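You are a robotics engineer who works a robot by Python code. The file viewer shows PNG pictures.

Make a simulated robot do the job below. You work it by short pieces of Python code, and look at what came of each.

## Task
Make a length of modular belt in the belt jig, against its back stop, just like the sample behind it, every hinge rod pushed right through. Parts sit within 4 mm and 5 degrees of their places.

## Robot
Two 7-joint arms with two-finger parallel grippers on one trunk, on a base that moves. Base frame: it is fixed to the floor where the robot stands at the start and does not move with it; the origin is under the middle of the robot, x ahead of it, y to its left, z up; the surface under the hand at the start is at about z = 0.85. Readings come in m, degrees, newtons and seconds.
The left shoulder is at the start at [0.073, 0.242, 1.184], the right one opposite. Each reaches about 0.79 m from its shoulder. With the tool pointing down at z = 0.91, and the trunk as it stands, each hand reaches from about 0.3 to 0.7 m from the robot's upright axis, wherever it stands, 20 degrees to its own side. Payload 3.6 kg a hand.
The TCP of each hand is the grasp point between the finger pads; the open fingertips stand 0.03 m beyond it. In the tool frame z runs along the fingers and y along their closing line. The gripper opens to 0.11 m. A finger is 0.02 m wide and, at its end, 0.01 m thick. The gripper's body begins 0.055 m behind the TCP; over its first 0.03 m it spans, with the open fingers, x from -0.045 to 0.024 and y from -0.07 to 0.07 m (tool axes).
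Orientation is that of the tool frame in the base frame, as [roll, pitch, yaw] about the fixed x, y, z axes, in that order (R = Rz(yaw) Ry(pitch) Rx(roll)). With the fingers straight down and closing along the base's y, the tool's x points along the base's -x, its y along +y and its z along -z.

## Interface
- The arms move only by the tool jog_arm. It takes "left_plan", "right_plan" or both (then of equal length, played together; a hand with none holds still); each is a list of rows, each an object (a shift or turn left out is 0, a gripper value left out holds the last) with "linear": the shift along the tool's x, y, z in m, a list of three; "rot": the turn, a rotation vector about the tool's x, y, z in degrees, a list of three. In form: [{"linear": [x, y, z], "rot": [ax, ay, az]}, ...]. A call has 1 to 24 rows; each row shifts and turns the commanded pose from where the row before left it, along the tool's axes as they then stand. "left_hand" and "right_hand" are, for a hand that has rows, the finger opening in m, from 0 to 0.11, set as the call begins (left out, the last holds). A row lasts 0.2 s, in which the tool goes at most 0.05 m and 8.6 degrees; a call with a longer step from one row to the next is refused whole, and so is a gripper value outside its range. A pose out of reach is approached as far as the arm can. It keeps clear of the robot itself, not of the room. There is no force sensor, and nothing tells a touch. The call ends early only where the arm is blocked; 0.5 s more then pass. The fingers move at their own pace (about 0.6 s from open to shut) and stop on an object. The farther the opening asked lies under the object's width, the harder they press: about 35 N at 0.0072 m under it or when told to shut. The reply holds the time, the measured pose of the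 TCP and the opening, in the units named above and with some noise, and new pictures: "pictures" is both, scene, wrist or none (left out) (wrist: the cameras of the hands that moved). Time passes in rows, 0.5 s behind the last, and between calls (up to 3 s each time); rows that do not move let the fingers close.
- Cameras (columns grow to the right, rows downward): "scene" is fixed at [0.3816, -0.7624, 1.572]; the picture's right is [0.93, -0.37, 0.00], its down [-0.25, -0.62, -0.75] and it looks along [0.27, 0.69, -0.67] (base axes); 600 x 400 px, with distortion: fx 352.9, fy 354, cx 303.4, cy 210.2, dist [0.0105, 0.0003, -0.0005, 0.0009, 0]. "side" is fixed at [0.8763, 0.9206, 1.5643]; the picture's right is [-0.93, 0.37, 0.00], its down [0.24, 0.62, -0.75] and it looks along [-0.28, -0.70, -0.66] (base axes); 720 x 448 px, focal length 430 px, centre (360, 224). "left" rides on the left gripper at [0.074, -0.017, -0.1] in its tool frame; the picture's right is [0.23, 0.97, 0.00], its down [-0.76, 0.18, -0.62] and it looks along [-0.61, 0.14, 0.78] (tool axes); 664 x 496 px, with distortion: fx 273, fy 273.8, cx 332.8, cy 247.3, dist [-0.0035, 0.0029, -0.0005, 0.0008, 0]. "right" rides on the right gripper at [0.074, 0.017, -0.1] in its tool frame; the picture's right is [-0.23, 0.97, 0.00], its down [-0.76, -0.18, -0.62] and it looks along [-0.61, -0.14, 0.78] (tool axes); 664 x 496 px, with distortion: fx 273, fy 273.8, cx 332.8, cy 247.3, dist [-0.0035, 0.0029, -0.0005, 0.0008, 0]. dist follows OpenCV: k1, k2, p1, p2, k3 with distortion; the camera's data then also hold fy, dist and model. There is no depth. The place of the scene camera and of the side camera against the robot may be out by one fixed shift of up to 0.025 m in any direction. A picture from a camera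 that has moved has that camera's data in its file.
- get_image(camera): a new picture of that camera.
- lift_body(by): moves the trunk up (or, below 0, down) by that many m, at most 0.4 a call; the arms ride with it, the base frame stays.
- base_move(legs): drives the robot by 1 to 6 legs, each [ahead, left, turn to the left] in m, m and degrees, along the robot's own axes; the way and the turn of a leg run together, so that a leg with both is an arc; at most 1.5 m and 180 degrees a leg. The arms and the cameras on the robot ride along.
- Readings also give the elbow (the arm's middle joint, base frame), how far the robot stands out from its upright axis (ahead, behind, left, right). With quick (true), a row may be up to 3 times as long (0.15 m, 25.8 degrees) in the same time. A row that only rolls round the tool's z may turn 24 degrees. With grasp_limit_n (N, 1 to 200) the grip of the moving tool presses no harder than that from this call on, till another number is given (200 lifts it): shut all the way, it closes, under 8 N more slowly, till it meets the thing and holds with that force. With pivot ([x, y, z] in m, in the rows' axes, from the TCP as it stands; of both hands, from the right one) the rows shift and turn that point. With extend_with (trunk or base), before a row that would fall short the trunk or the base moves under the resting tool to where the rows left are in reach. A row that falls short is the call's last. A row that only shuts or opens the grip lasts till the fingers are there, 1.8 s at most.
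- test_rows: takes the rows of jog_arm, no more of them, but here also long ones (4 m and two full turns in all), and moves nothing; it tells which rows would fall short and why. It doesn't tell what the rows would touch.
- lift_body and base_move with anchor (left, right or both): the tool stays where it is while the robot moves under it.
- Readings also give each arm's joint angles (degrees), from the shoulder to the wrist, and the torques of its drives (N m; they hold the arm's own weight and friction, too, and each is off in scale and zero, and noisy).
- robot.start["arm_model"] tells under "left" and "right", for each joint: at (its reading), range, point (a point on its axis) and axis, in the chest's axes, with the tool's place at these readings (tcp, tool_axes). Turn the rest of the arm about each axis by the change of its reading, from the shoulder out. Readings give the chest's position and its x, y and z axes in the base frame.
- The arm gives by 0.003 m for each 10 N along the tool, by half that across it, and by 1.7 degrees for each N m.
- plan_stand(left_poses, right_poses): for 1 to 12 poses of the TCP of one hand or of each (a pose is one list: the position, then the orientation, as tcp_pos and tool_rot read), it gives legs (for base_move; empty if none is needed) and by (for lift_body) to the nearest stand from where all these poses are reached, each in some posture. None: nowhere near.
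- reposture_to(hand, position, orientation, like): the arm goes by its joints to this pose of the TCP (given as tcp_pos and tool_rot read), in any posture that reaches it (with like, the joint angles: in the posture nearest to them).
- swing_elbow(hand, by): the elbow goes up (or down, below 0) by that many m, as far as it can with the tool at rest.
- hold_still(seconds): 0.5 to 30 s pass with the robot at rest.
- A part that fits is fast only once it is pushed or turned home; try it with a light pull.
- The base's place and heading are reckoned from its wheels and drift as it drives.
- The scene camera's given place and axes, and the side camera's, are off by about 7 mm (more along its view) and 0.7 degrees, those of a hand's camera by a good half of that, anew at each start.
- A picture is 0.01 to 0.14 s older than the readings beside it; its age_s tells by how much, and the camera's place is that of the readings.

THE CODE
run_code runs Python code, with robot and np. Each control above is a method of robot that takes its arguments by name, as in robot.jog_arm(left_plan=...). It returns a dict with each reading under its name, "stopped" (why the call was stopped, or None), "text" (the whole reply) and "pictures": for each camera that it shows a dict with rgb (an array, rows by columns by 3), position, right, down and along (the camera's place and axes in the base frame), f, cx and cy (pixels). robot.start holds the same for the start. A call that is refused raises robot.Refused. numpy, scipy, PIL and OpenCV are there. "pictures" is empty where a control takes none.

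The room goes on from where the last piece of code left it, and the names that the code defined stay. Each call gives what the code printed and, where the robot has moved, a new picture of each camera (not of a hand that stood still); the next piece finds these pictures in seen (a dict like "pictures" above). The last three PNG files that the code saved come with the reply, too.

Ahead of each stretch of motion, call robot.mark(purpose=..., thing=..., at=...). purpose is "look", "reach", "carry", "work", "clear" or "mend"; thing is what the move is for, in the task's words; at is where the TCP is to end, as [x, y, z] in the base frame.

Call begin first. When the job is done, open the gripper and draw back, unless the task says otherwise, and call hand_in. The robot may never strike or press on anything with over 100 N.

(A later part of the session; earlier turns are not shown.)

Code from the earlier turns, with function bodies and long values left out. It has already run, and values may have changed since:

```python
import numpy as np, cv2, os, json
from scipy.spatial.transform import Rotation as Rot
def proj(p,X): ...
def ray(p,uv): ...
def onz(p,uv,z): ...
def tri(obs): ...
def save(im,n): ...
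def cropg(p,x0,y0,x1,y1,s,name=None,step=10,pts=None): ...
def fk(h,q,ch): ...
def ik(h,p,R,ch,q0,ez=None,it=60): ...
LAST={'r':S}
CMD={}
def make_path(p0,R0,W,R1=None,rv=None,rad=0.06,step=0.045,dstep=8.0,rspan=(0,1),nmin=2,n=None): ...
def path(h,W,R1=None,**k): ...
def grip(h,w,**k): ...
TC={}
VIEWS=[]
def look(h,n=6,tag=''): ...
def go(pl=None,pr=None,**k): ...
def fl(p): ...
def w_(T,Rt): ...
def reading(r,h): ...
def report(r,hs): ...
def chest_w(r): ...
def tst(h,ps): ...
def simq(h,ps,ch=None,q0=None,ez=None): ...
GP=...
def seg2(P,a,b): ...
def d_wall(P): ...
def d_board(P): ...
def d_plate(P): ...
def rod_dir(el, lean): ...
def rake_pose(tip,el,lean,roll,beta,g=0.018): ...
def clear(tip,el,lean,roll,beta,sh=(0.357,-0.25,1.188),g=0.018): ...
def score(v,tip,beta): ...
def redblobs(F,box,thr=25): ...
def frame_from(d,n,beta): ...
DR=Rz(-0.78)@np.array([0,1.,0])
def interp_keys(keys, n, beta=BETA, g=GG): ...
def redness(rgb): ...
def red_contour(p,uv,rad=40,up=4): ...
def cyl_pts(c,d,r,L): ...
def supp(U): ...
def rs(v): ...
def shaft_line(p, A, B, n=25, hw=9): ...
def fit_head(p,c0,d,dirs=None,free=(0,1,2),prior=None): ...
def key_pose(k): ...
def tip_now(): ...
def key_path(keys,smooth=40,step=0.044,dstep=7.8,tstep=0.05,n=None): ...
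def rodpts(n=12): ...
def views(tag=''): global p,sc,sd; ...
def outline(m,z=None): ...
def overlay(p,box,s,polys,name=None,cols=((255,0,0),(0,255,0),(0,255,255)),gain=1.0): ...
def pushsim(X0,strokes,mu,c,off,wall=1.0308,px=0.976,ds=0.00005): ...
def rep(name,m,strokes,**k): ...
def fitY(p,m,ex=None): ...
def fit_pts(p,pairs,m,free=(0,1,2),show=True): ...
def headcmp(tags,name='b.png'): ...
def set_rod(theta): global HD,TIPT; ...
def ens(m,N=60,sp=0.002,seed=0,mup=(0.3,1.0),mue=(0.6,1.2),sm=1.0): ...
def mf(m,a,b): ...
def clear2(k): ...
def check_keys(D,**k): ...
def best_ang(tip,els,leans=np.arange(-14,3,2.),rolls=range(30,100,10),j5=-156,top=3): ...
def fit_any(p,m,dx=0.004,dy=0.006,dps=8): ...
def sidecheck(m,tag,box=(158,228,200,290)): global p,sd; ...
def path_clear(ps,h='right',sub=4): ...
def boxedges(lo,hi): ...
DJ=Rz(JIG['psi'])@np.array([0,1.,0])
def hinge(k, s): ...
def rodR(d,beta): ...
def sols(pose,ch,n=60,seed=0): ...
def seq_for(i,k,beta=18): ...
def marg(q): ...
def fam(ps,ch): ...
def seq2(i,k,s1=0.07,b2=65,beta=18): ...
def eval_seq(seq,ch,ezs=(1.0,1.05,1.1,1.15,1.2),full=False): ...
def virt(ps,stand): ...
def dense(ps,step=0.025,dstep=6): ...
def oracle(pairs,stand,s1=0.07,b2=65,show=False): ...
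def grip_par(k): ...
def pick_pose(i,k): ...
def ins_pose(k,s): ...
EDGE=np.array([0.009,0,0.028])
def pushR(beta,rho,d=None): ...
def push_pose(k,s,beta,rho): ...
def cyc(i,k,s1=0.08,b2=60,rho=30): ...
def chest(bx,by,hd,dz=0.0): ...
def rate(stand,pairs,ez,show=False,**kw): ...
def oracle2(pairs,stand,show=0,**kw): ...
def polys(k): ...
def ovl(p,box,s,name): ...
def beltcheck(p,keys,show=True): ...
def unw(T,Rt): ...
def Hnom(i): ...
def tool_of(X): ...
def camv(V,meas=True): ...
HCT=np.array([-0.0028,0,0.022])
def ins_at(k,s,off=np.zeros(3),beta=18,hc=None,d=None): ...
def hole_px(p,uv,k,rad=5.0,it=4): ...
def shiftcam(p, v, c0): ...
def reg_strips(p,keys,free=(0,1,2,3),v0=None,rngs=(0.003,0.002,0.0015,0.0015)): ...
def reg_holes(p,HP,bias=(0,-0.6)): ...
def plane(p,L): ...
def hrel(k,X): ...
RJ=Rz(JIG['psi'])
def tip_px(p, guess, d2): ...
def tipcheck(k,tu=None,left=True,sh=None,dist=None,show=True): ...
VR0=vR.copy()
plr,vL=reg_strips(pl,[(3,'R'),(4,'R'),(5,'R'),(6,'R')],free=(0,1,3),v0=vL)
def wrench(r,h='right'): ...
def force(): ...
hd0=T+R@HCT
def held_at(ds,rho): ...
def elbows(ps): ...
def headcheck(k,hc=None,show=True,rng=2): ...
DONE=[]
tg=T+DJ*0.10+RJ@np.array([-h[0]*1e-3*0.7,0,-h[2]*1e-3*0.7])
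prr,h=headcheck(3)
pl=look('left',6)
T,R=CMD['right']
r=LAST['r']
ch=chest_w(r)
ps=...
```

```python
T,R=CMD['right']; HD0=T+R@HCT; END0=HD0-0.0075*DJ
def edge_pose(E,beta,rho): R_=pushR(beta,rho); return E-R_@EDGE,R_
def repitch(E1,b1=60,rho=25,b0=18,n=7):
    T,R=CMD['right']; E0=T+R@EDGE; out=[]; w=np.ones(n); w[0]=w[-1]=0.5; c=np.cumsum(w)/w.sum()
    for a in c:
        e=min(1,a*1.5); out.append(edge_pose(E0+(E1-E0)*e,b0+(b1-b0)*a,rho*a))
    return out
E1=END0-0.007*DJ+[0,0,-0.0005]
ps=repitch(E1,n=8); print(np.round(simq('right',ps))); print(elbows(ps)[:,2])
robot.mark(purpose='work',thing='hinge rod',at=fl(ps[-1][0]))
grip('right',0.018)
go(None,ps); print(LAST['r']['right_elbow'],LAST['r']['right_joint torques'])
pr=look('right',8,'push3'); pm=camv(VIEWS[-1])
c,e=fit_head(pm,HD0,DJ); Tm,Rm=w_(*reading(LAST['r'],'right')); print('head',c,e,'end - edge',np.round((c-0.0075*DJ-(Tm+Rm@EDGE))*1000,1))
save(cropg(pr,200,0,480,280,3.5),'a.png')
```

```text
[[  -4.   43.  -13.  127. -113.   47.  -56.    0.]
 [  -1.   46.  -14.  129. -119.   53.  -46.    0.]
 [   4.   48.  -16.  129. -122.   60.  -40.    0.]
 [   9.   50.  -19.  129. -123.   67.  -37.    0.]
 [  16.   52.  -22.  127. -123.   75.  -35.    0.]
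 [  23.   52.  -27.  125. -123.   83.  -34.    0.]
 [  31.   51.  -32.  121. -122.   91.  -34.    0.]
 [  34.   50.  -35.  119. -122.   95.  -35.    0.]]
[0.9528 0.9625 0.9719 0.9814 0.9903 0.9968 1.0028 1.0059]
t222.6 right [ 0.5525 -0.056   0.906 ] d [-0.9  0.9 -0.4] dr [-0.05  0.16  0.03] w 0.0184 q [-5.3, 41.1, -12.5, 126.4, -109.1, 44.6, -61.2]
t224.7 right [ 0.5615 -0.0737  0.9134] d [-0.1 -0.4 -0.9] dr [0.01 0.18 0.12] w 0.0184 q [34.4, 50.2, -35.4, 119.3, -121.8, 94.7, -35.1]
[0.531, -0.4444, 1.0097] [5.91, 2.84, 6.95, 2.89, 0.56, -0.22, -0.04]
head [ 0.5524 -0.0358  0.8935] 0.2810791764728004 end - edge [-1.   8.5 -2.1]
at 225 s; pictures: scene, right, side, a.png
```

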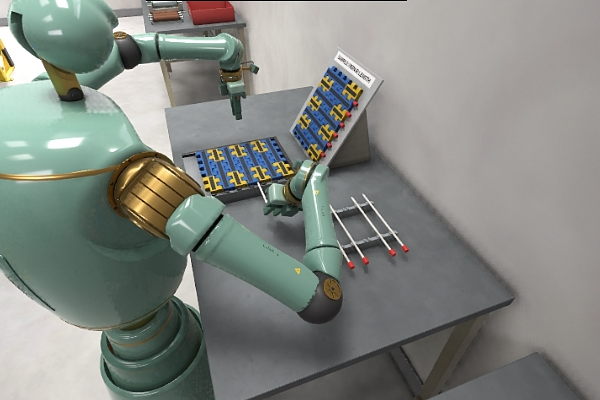

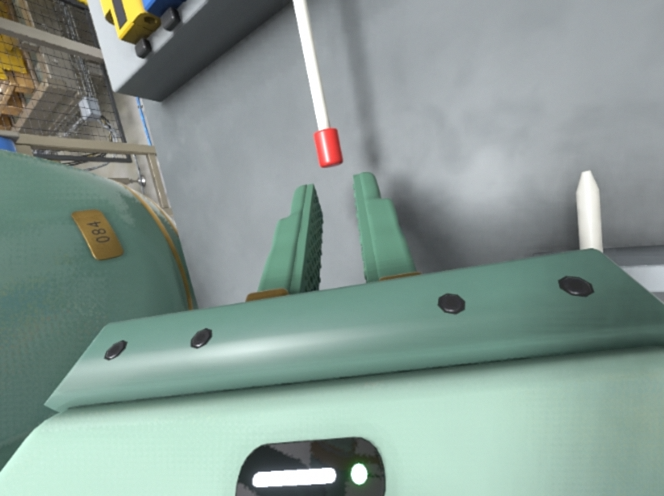

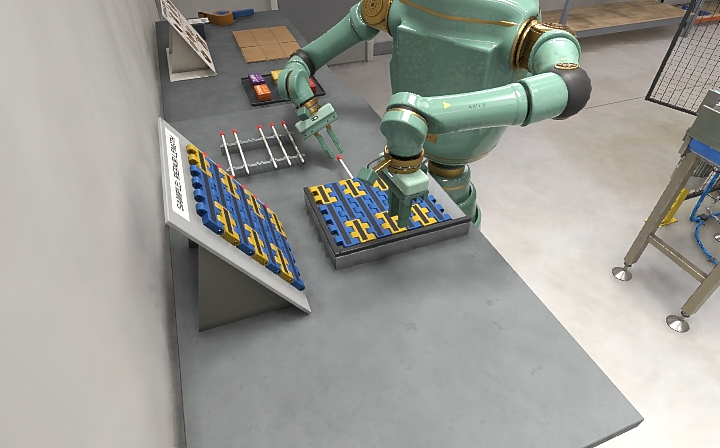

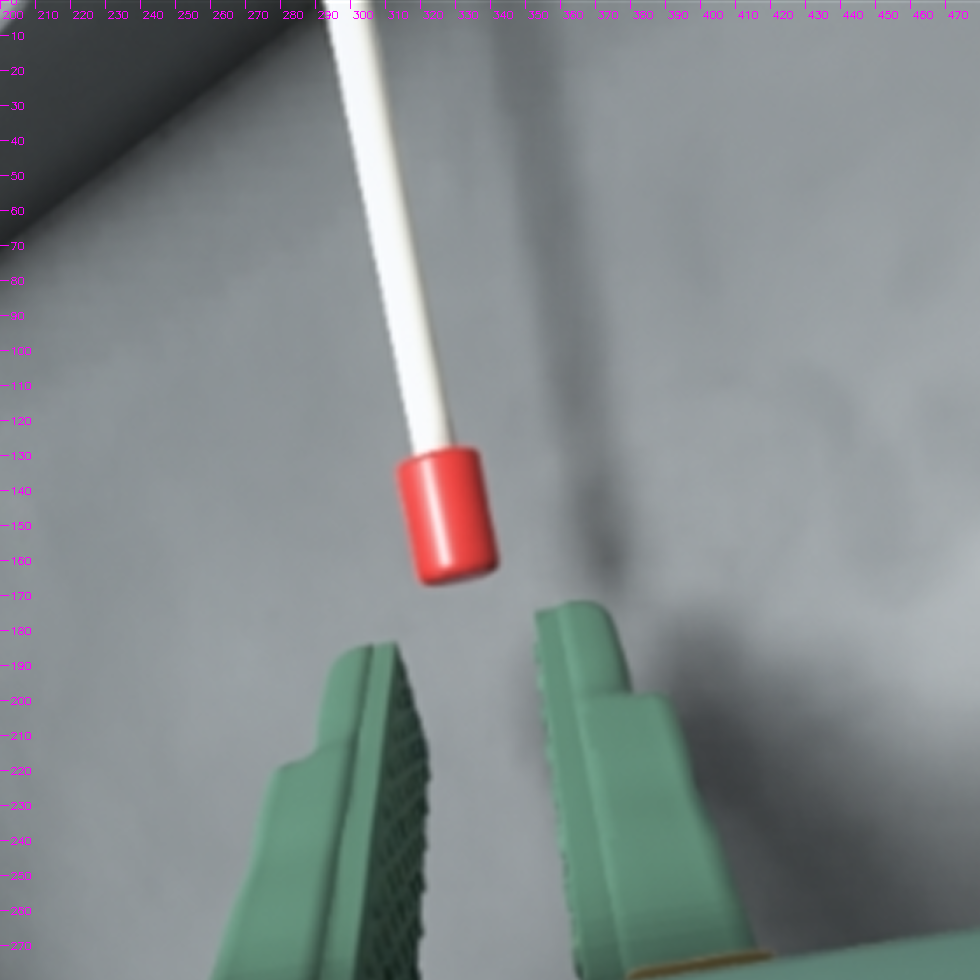

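```python
T,R=CMD['right']; tg=T+DJ*0.108+[0,0,-0.0005]
ps=[(T+DJ*0.001,R)]+make_path(T+DJ*0.001,R,[tg],R,step=0.016)
robot.mark(purpose='work',thing='hinge rod',at=fl(tg))
go(None,ps,rw=0.001); print(LAST['r']['right_elbow'],LAST['r']['right_joint torques'])
pr=look('right',8,'push3b'); pm=camv(VIEWS[-1])
save(cropg(pr,220,40,440,230,5),'a.png')
pl=look('left',6); save(cropg(pl,380,100,664,340,4),'c.png')
```

```text
t226.9 right [0.5627 0.0345 0.913 ] d [-0.1 -0.3 -0.8] dr [-0.05  0.09  0.05] w 0.0 q [47.1, 32.2, -45.6, 106.7, -131.5, 97.6, -30.1]
[0.5561, -0.3355, 0.9836] [8.78, 0.49, 7.11, 3.29, 0.55, -0.17, -0.02]
at 227 s; pictures: scene, right, side, a.png, c.png
```

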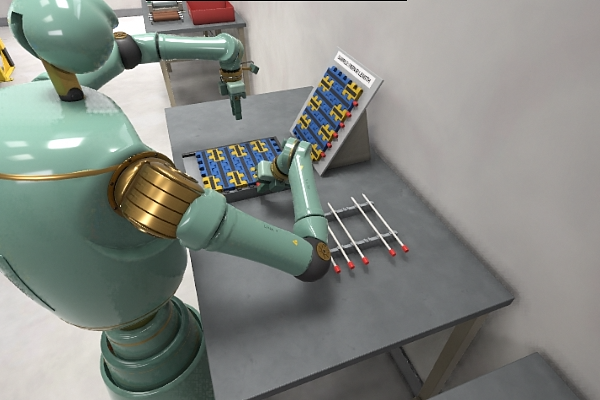

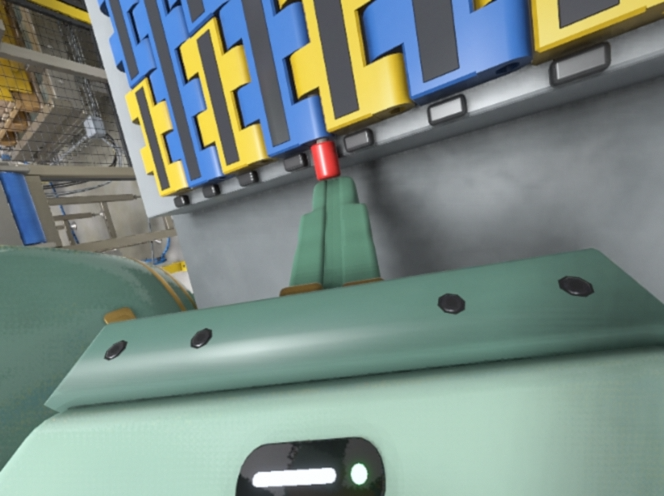

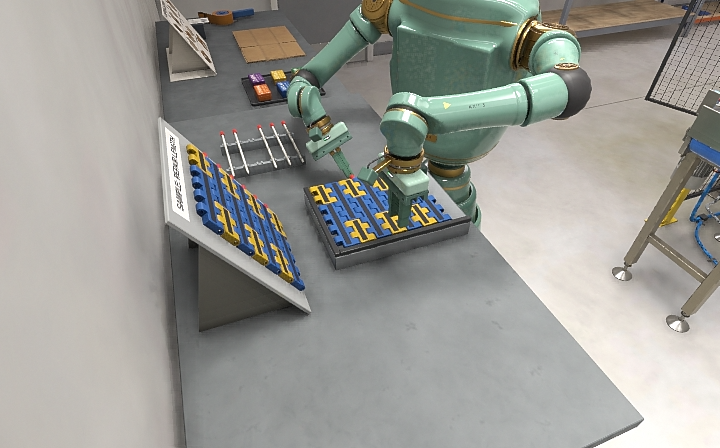

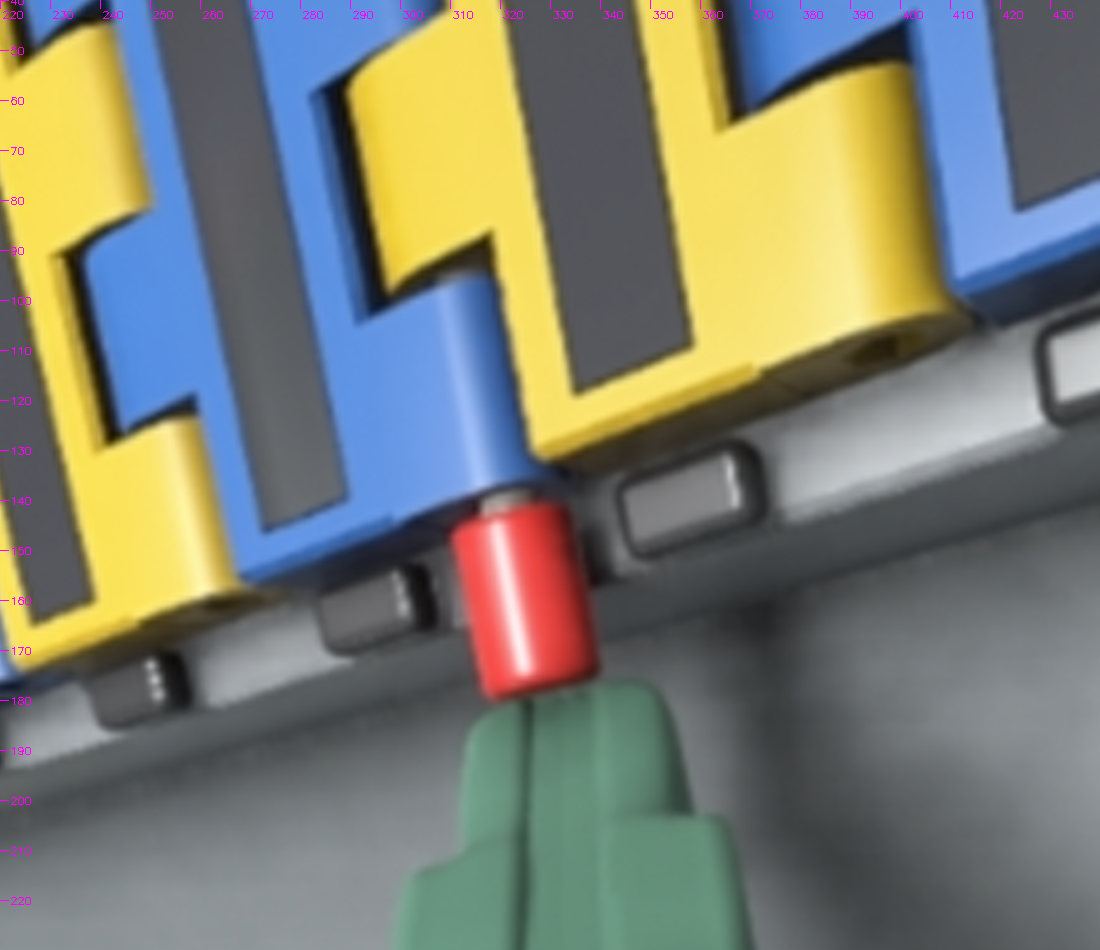

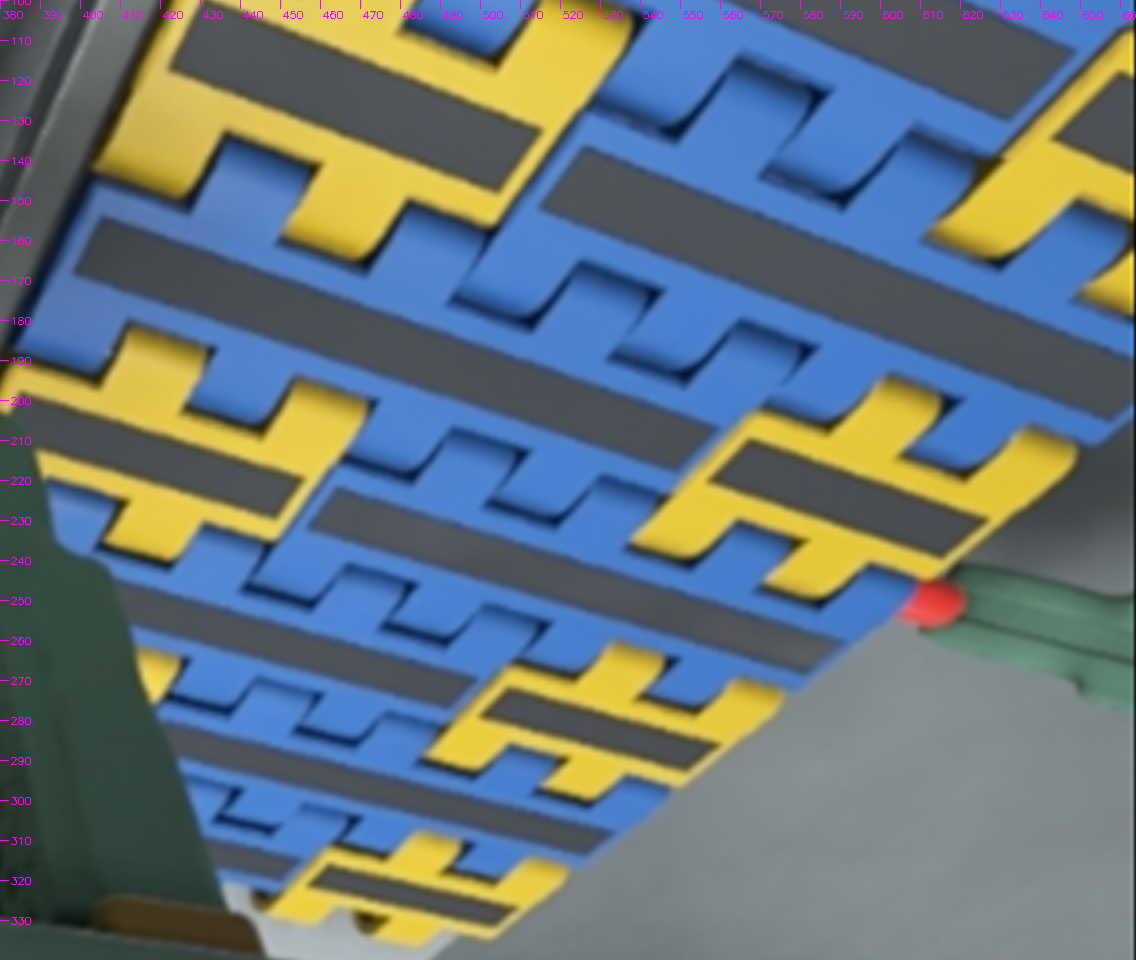

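```python
tau0=np.array(LAST['r']['right_joint torques'])
T,R=CMD['right']; tg=T+DJ*0.0045
robot.mark(purpose='work',thing='hinge rod',at=fl(tg))
go(None,path('right',[tg],R,n=2)); force()
pr=look('right',8,'push3c'); pm=camv(VIEWS[-1])
save(cropg(pr,220,40,440,230,5),'a.png')
pl=look('left',6); save(cropg(pl,340,100,664,340,4),'c.png')
```

```text
t227.6 right [0.5622 0.0381 0.913 ] d [-0.7 -1.1 -0.9] dr [-0.01  0.17  0.18] w 0.0 q [47.5, 31.6, -45.9, 106.2, -131.7, 97.6, -30.0]
dtau [-0.15 -0.61 -0.56 -0.35 -0.06 -0.12 -0.01] F on env [-0.4  1.8 -1.6] per N along y [ 0.13 -0.34  0.04  0.04  0.   -0.12 -0.  ]
at 228 s; pictures: scene, right, side, a.png, c.png
```

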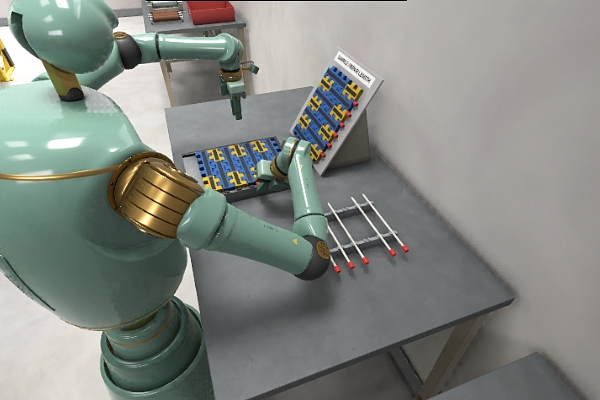

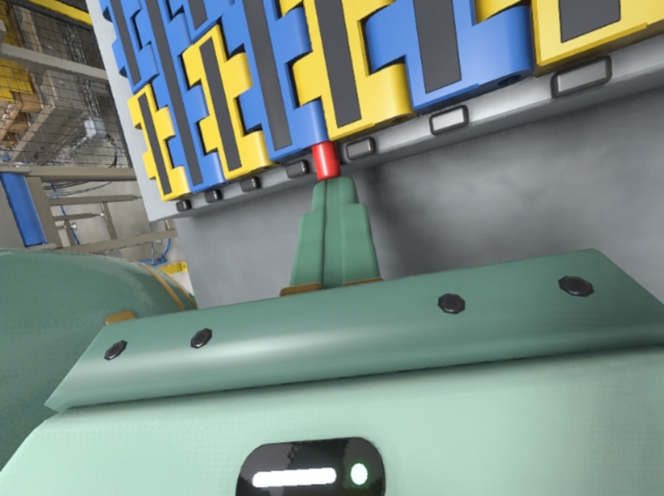

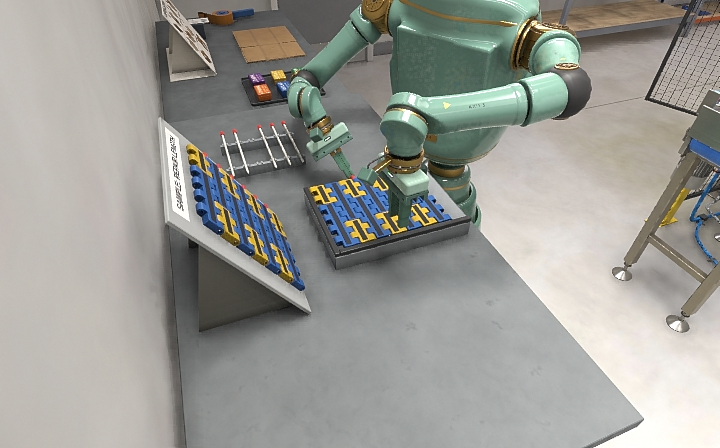

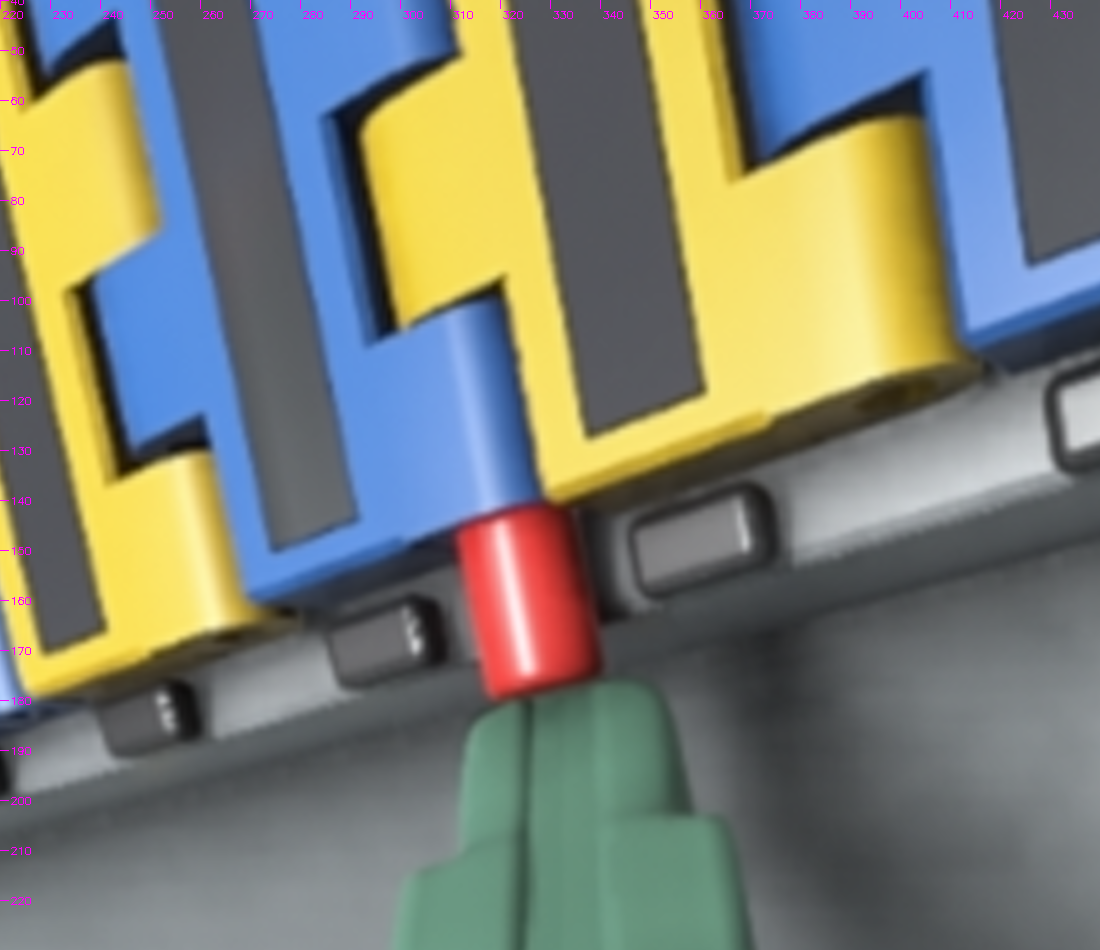

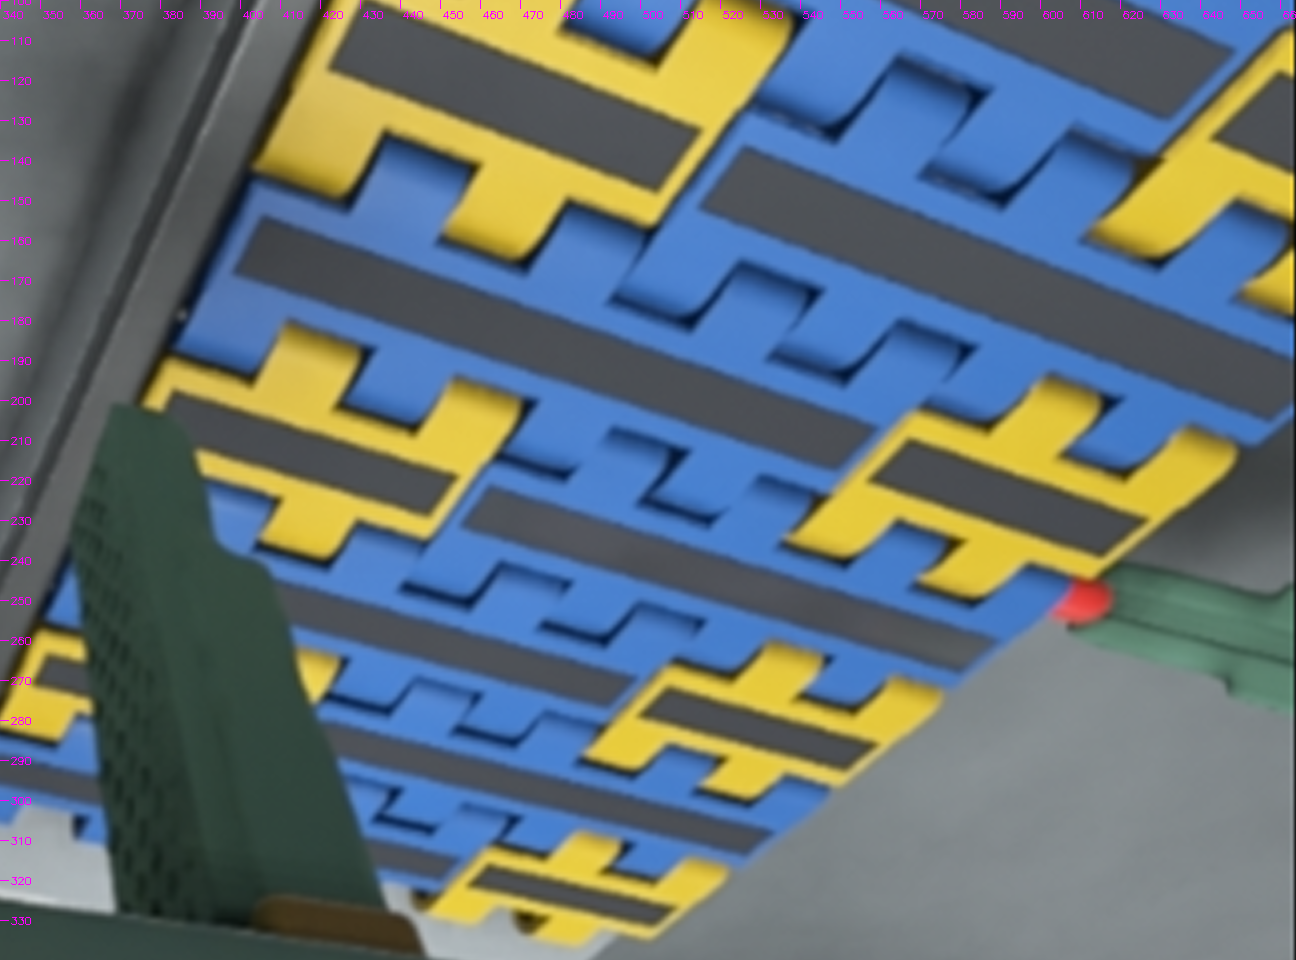

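```python
DONE=[3]
T,R=CMD['right']; print('edge at home, cmd',hrel(3,T+R@EDGE))
HM={0:np.array([0.6449,-0.3056,0.8845]),1:np.array([0.6819,-0.3059,0.8845]),2:np.array([0.7213,-0.3062,0.8845]),4:np.array([0.7979,-0.3068,0.8845]),5:np.array([0.8353,-0.307,0.8845])}
def pick_at(i,k):
    b,hc=grip_par(k); R=rodR(DR,b); return HM[i]+[0.0003,0.0005,0.0005]-R@hc,R
def to_pick(i,k,**kw):
    T,R=CMD['right']; P_=pick_at(i,k)
    return path('right',[T-0.03*DJ+[0,0,0.012],T+[0.02,-0.075,0.045],P_[0]+[-0.012,-0.025,0.06],P_[0]+[0,-0.01,0.02],P_[0]],P_[1],rad=[0.02,0.05,0.05,0.02],rspan=(0.08,0.85),**kw)
ps=to_pick(4,2); print(len(ps)); print(np.c_[np.round(simq('right',ps)),np.round(elbows(ps),3),np.round([p_[0] for p_ in ps],3)])
def lowest(ps): return np.array([((GP[:,:3]@R_.T+T_)[:,2]-GP[:,3]).min() for T_,R_ in ps])
print(np.round(lowest(ps),3)); tst('right',ps)
```

```text
edge at home, cmd [  2.68 -15.98  -4.53]
13
[[  47.      35.     -44.     110.    -130.      98.     -30.       0.       0.56    -0.345    0.99     0.563    0.019    0.922]
 [  44.      41.     -39.     115.    -126.      98.     -31.       0.       0.557   -0.381    1.       0.574   -0.016    0.944]
 [  38.      48.     -31.     118.    -121.      94.     -36.       0.       0.545   -0.421    1.009    0.593   -0.051    0.957]
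 [  31.      54.     -23.     117.    -114.      88.     -43.       0.       0.527   -0.458    1.018    0.616   -0.087    0.958]
 [  22.      58.     -15.     115.    -106.      83.     -52.       0.       0.508   -0.488    1.029    0.64    -0.123    0.957]
 [  13.      62.      -6.     111.     -97.      79.     -63.       0.       0.491   -0.51     1.039    0.663   -0.159    0.956]
 [   6.      63.       2.     105.     -90.      79.     -75.       0.       0.477   -0.524    1.044    0.686   -0.195    0.956]
 [   2.      63.       7.      98.     -84.      81.     -87.       0.       0.468   -0.529    1.044    0.71    -0.231    0.955]
 [   1.      62.      10.      89.     -80.      86.     -99.       0.       0.467   -0.53     1.043    0.733   -0.267    0.954]
 [   4.      62.       9.      78.     -77.      92.    -112.       0.       0.473   -0.526    1.043    0.756   -0.303    0.954]
 [  13.      62.       3.      64.     -77.     100.    -124.       0.       0.492   -0.515    1.046    0.781   -0.337    0.947]
 [  24.      59.      -7.      52.     -81.     104.    -132.       0.       0.513   -0.489    1.035    0.797   -0.333    0.912]
 [  26.      56.      -9.      49.     -82.     104.    -134.       0.       0.517   -0.478    1.027    0.798   -0.324    0.893]]
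[0.886 0.909 0.922 0.925 0.926 0.927 0.928 0.929 0.931 0.929 0.922 0.886 0.867]
test: every row is in reach
at 228 s; pictures: scene, side
```

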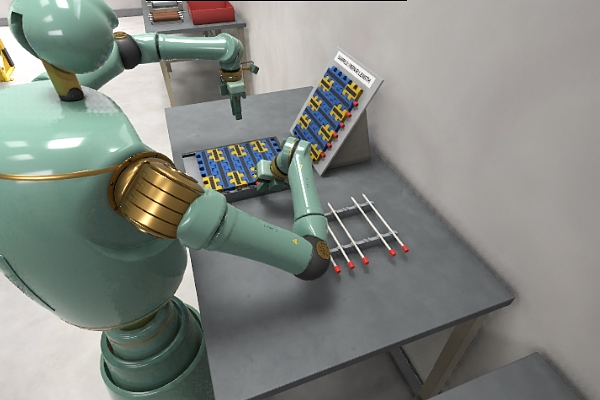

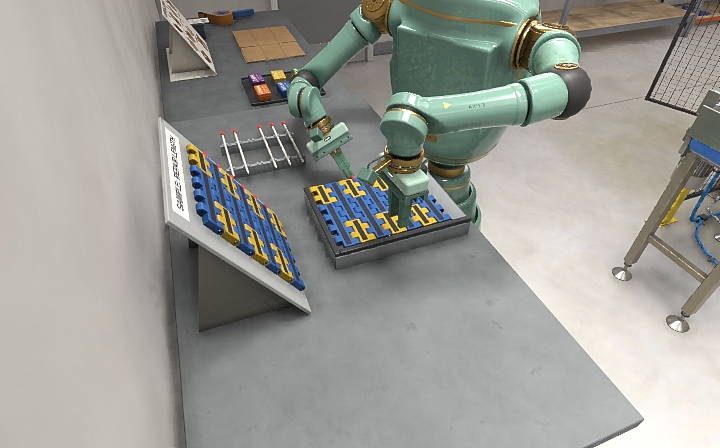

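```python
def to_pick(i,k,**kw):
    T,R=CMD['right']; P_=pick_at(i,k); H=P_[0]+[0,-0.013,0.026]
    ps=path('right',[T-0.03*DJ+[0,0,0.012],T+[0.02*np.sign(P_[0][0]-T[0]),-0.075,0.045],P_[0]+[-0.008,-0.025,0.06],H],P_[1],rad=[0.02,0.05,0.04],rspan=(0.08,0.9),**kw)
    return ps+[(H+(P_[0]-H)*0.65,P_[1]),P_]
def pickcheck(i,k):
    pr=look('right',8,'pick%d'%i); pb=camv(VIEWS[-1]); Tm,Rm=w_(*reading(LAST['r'],'right')); cb,eb=fit_head(pb,HM[i],DR)
    print('size-based',np.round((cb-Tm)@Rm*1000,1),'%.2f'%eb,'on z',np.round((onz(pb,proj(pb,cb),0.8845)[0]-Tm)@Rm*1000,1),'px',np.round(proj(pb,cb),1),'elbow',LAST['r']['right_elbow'])
    save(cropg(pr,250,0,420,260,4),'a.png'); return (onz(pb,proj(pb,cb),0.8845)[0]-Tm)@Rm
ps=to_pick(4,2)
robot.mark(purpose='reach',thing='hinge rod',at=fl(ps[-1][0]))
go(None,ps,rw=0.022); hc=pickcheck(4,2)
```

```text
t230.7 right [ 0.7971 -0.3234  0.894 ] d [-0.8  0.3  1.2] dr [ 0.02  0.02 -0.02] w 0.0221 q [24.9, 55.7, -6.2, 50.2, -83.9, 104.3, -133.3]
size-based [-6.1 -0.9 21.6] 0.29 on z [-4.  -0.5 18.2] px [337.8 211.6] elbow [0.5113, -0.484, 1.0275]
at 231 s; pictures: scene, right, side, a.png
```

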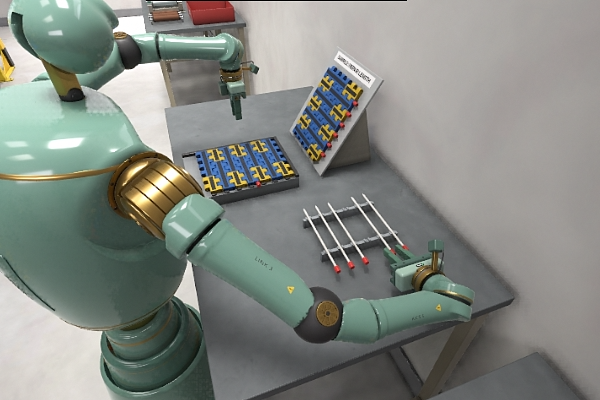

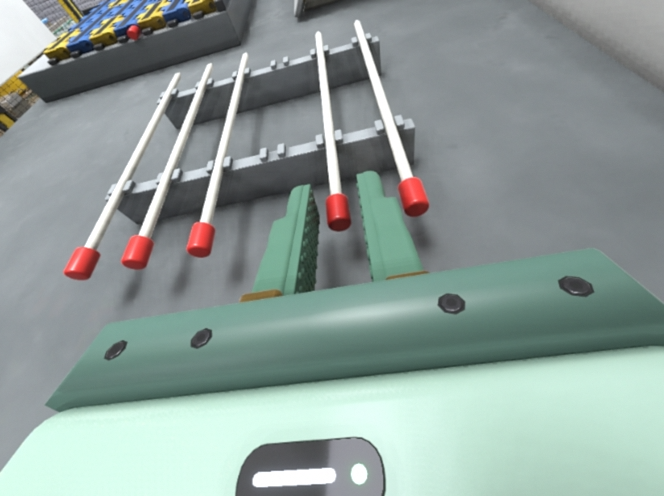

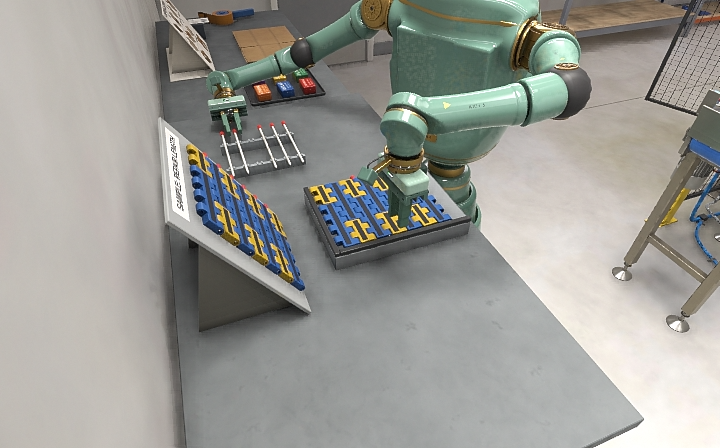

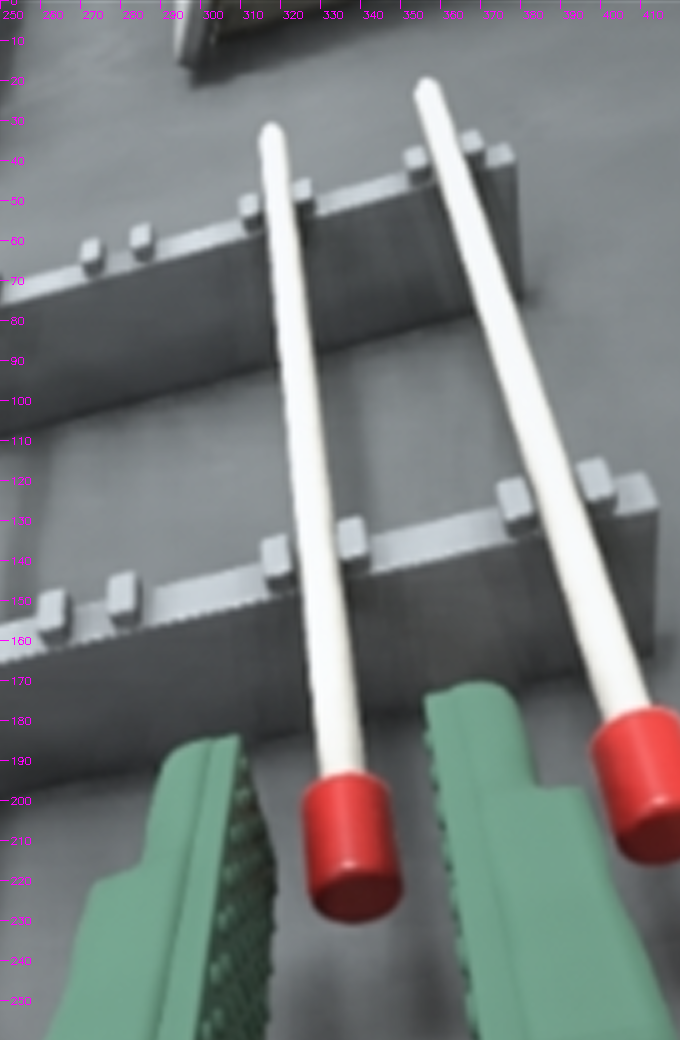

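```python
def carry_rod(k,hc,beta=18,s=-0.010,off=(0.003,0,-0.0035),via=0.042):
    A=ins_at(k,s,np.array(off),beta=beta,hc=hc); T=CMD['right'][0]; B=A[0]-0.016*DJ+[0,0,0.004]
    ps=path('right',[T+[0,0.002,0.04],np.array([A[0][0]+0.015,A[0][1]-0.045,T[2]+via]),B],A[1],rad=[0.025,0.04],step=0.04)
    return ps+[(B+(A[0]-B)*0.6,A[1]),A]
HCT=np.array([hc[0],0,hc[2]])
ps=carry_rod(2,HCT); print(np.c_[np.round(simq('right',ps)),np.round(elbows(ps),3),np.round([p_[0] for p_ in ps],3),np.round(lowest(ps),3)])
grip('right',0.002)
pr=look('right',4); TIPU=tip_px(pr,[317.7,31],[-0.1,-1]); print(TIPU)
robot.mark(purpose='carry',thing='hinge rod',at=fl(ps[-1][0]))
go(None,ps); print(LAST['r']['right_elbow'])
def tipdist(hc,tu):
    # distance camera -> tip from the head's place in the tool and the rod's length
    c=TC['right']; v=ray(dict(c),np.array(tu)+[0.1,1.2])[0]; o=c['position']-hc; b=o@v; t=-b+np.sqrt(b*b-(o@o-0.2375**2)); X=c['position']+t*v; d=(X-hc)/0.2375
    print('rod in tool: pitch %.2f yaw %.2f'%(np.degrees(np.arctan2(d[0],d[2])),np.degrees(np.arcsin(d[1]))),'dist %.4f'%t); return t
tipdist(np.array([-0.0028,0,0.022]),[319.57,27.2])
def tipcheck(k,tu=None,show=True):
    pr=look('right',10,'tip%d'%k); pm=shiftcam(camv(VIEWS[-1]),VR0,hinge(3.5,0)); HP={}
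    for j in range(0,7):
        u=proj(pm,hinge(j,0))+[0,0.6]
        if j!=k and j not in DONE and abs(j-k)<=3 and u[1]>5.5 and u[0]<655: HP[j],dm=hole_px(pr,u,j)
    print(list(HP)); prr,vR=reg_holes(pm,HP)
    tu=tip_px(pr,TIPU if tu is None else tu,[-0.1,-1]); u=tu+[0.1,1.2]
    X=prr['position']+ray(prr,u)[0]*tipdist(HCT,tu); h=hrel(k,X); print('tip px',np.round(tu,2),'rel (right cam)',h)
    if show: overlay(prr,(int(tu[0])-50,0,int(tu[0])+50,55),10,[np.array([hinge(j,0)+0.004*np.array([np.cos(a),0,np.sin(a)]) for a in np.linspace(0,6.28,24)]) for j in(k-1,k,k+1)]+[np.array([hinge(k,0),hinge(k,h[1]*1e-3)])],'a.png',cols=[(255,0,0)]*3+[(0,255,0)],gain=1.4)
    return prr,X,h
prr,X,h=tipcheck(2)
pl=look('left',8); plr,vL=reg_strips(pl,[(3,'R'),(2,'R'),(5,'R'),(6,'R')],free=(0,1,3),v0=vL)
u=proj(plr,hinge(2,0)); save(cropg(pl,int(u[0])-50,int(u[1])-20,664,int(u[1])+35,11,pts=[u,proj(plr,X)]),'c.png')
```

```text
[[  24.      57.      -5.      54.     -83.     103.    -130.       0.       0.513   -0.484    1.028    0.798   -0.323    0.91     0.884]
 [  13.      59.       3.      67.     -79.      97.    -121.       0.       0.489   -0.506    1.03     0.778   -0.313    0.933    0.907]
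 [   1.      58.      11.      79.     -76.      90.    -115.       0.       0.46    -0.522    1.024    0.747   -0.298    0.933    0.908]
 [  -8.      56.      17.      89.     -75.      84.    -110.       0.       0.433   -0.532    1.018    0.715   -0.283    0.934    0.908]
 [ -15.      53.      22.      98.     -76.      80.    -106.       0.       0.406   -0.538    1.012    0.683   -0.268    0.934    0.908]
 [ -21.      50.      25.     107.     -77.      76.    -101.       0.       0.381   -0.542    1.007    0.651   -0.253    0.934    0.908]
 [ -25.      47.      26.     114.     -79.      72.     -98.       0.       0.358   -0.543    1.002    0.621   -0.236    0.933    0.907]
 [ -26.      44.      23.     119.     -82.      68.     -95.       0.       0.344   -0.538    0.994    0.597   -0.214    0.921    0.895]
 [ -26.      43.      20.     119.     -84.      65.     -95.       0.       0.342   -0.534    0.988    0.59    -0.202    0.91     0.885]
 [ -24.      43.      18.     119.     -85.      64.     -93.       0.       0.346   -0.53     0.984    0.59    -0.192    0.908    0.882]
 [ -23.      43.      16.     119.     -85.      63.     -92.       0.       0.348   -0.528    0.982    0.59    -0.186    0.906    0.881]]
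t231.2 right [ 0.7972 -0.3232  0.8936] d [-0.8  0.6  0.8] dr [0.09 0.05 0.14] w 0.0104 q [25.3, 55.6, -6.5, 49.8, -84.1, 104.6, -133.6]
[316.5014  26.2959]
t233.8 right [ 0.5899 -0.1857  0.9056] d [-0.3  0.1 -0.9] dr [-0.    0.03 -0.13] w 0.0104 q [-21.6, 39.4, 17.4, 119.3, -89.8, 67.2, -92.1]
[0.3322, -0.52, 0.9707]
rod in tool: pitch 17.80 yaw -0.05 dist 0.3488
[1, 4, 5]
holes [-0.43  2.73 -1.64] 0.22 [ 0.17  1.59 -0.17 -0.23 -0.01 -0.14]
rod in tool: pitch 17.82 yaw -0.48 dist 0.3450
tip px [317.97  29.16] rel (right cam) [  0.5  -13.07   0.35]
reg [ 1.03 -1.43 -2.  ] 0.37 n[66, 119, 66, 110] ends[22, 29, 22, 20] rms0.23
at 234 s; pictures: scene, right, side, a.png, c.png
```

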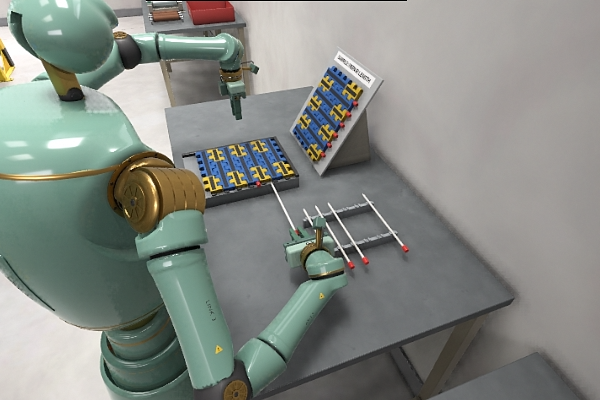

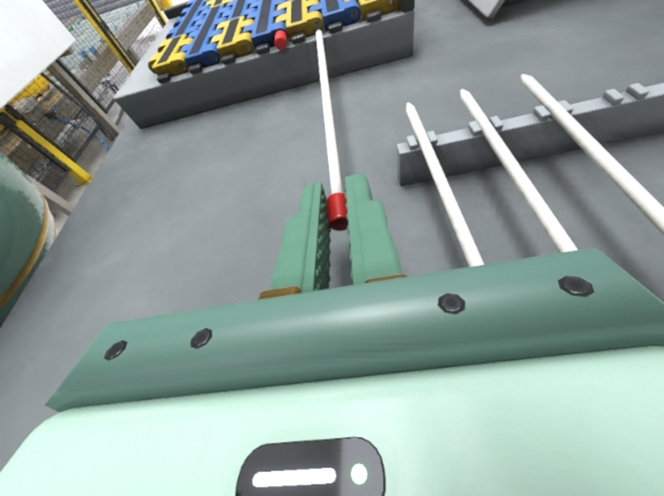

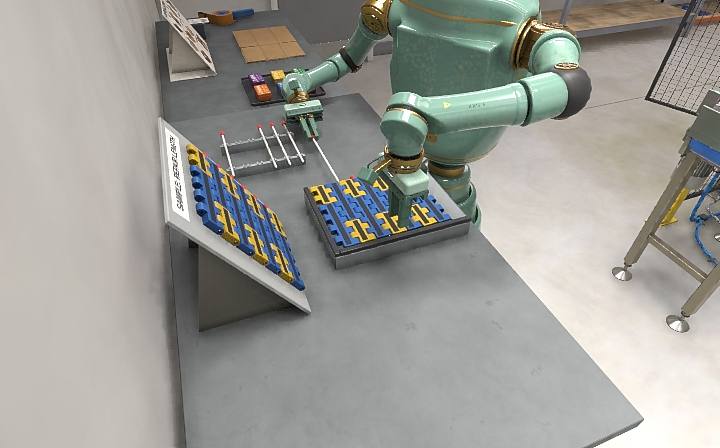

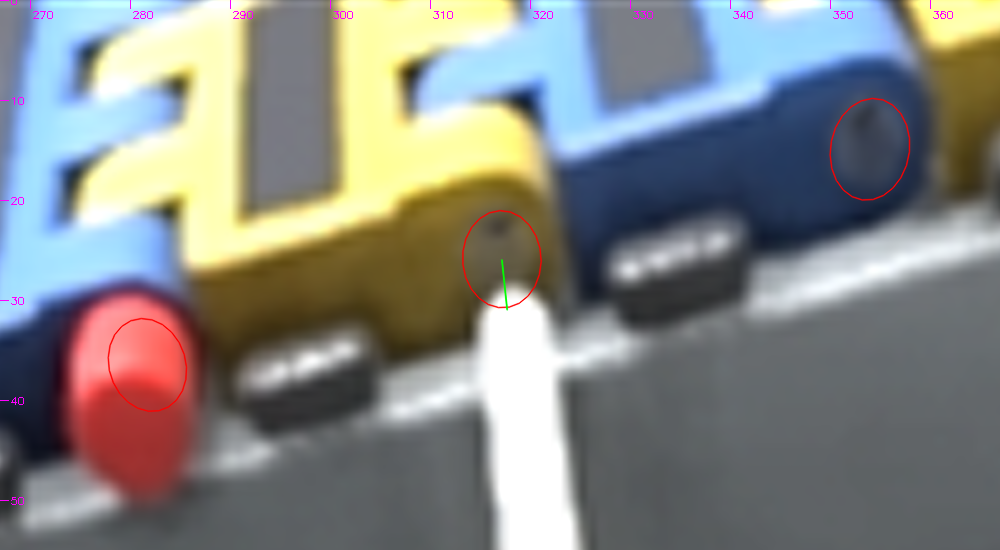

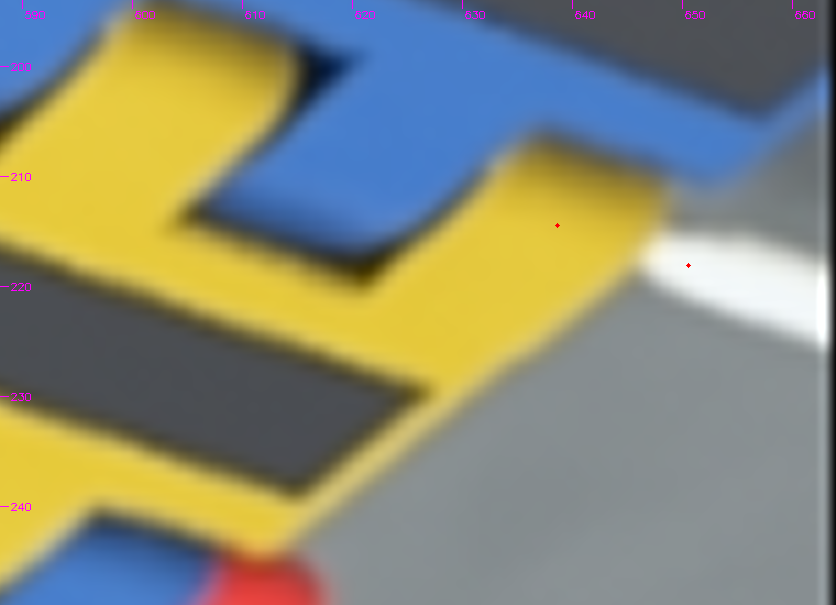

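```python
for ul in ([644.5,216.3],[646,216.8]):
    tip,rr=tri([(prr,np.array([318.07,30.36])),(plr,np.array(ul))]); print(hrel(2,tip),rr)
pm=shiftcam(camv([V for V in VIEWS if V['h']=='right'][-1]),VR0,hinge(3.5,0))
prs,v=reg_strips(pm,[(3,'R'),(4,'R'),(5,'R'),(6,'R'),(7,'R')],free=(0,1,2))
tip,rr=tri([(prs,np.array([318.07,30.36])),(plr,np.array([645,216.5]))]); print(hrel(2,tip),rr, np.linalg.norm(tip-prs['position']))
overlay(prs,(268,0,368,55),10,[np.array([hinge(j,0)+0.004*np.array([np.cos(a),0,np.sin(a)]) for a in np.linspace(0,6.28,24)]) for j in(1,2,3)],'a.png',cols=[(255,0,0)]*3+[(0,255,0)],gain=1.6);
```

```text
[ 0.14 -8.31 -1.13] [array([-0.2,  0. ]), array([ 0.2, -0.2])]
[ 0.21 -9.52 -0.74] [array([-0.1,  0. ]), array([ 0.1, -0.1])]
reg [-1.37 -0.26  0.21] 0.00 n[56, 76, 59, 107, 61] ends[16, 14, 15, 13, 17] rms0.08
[ 0.67 -9.36 -1.52] [array([-0.8,  0.1]), array([ 0.7, -0.8])] 0.34553434623228646
at 234 s; pictures: a.png
```

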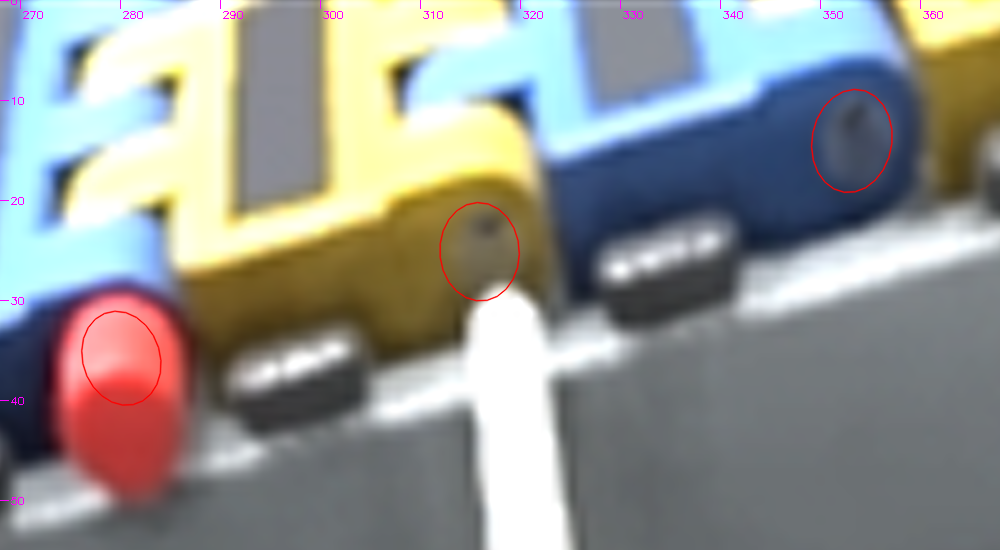

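```python
robot.mark(purpose='carry',thing='hinge rod',at=fl(CMD['right'][0]))
r=robot.swing_elbow(hand='right',by=0.05); report(r,['right']); print(r['right_elbow'])
prr,X,h=tipcheck(2)
pl=look('left',8); plr,vL=reg_strips(pl,[(3,'R'),(2,'R'),(5,'R'),(6,'R')],free=(0,1,3),v0=vL)
u=proj(plr,hinge(2,0)); save(cropg(pl,int(u[0])-50,int(u[1])-20,664,int(u[1])+35,11,pts=[u,proj(plr,X)]),'c.png')
```

```text
t234.6 right [ 0.59   -0.186   0.9056] d [-0.2 -0.1 -0.8] dr [-0.    0.13 -0.16] w 0.0104 q [-26.0, 50.6, 12.9, 119.4, -75.2, 53.6, -94.1]
[0.3598, -0.5509, 1.0105]
[1, 4, 5]
holes [-0.42  1.17  0.19] 0.15 [ 0.03  0.72  0.51 -0.16 -1.52 -0.17]
rod in tool: pitch 17.80 yaw -0.46 dist 0.3450
tip px [318.09  29.25] rel (right cam) [  0.83 -11.7   -1.55]
reg [ 0.86 -1.74 -2.  ] 0.32 n[66, 119, 66, 110] ends[22, 29, 22, 20] rms0.22
at 235 s; pictures: scene, side, a.png, c.png
```

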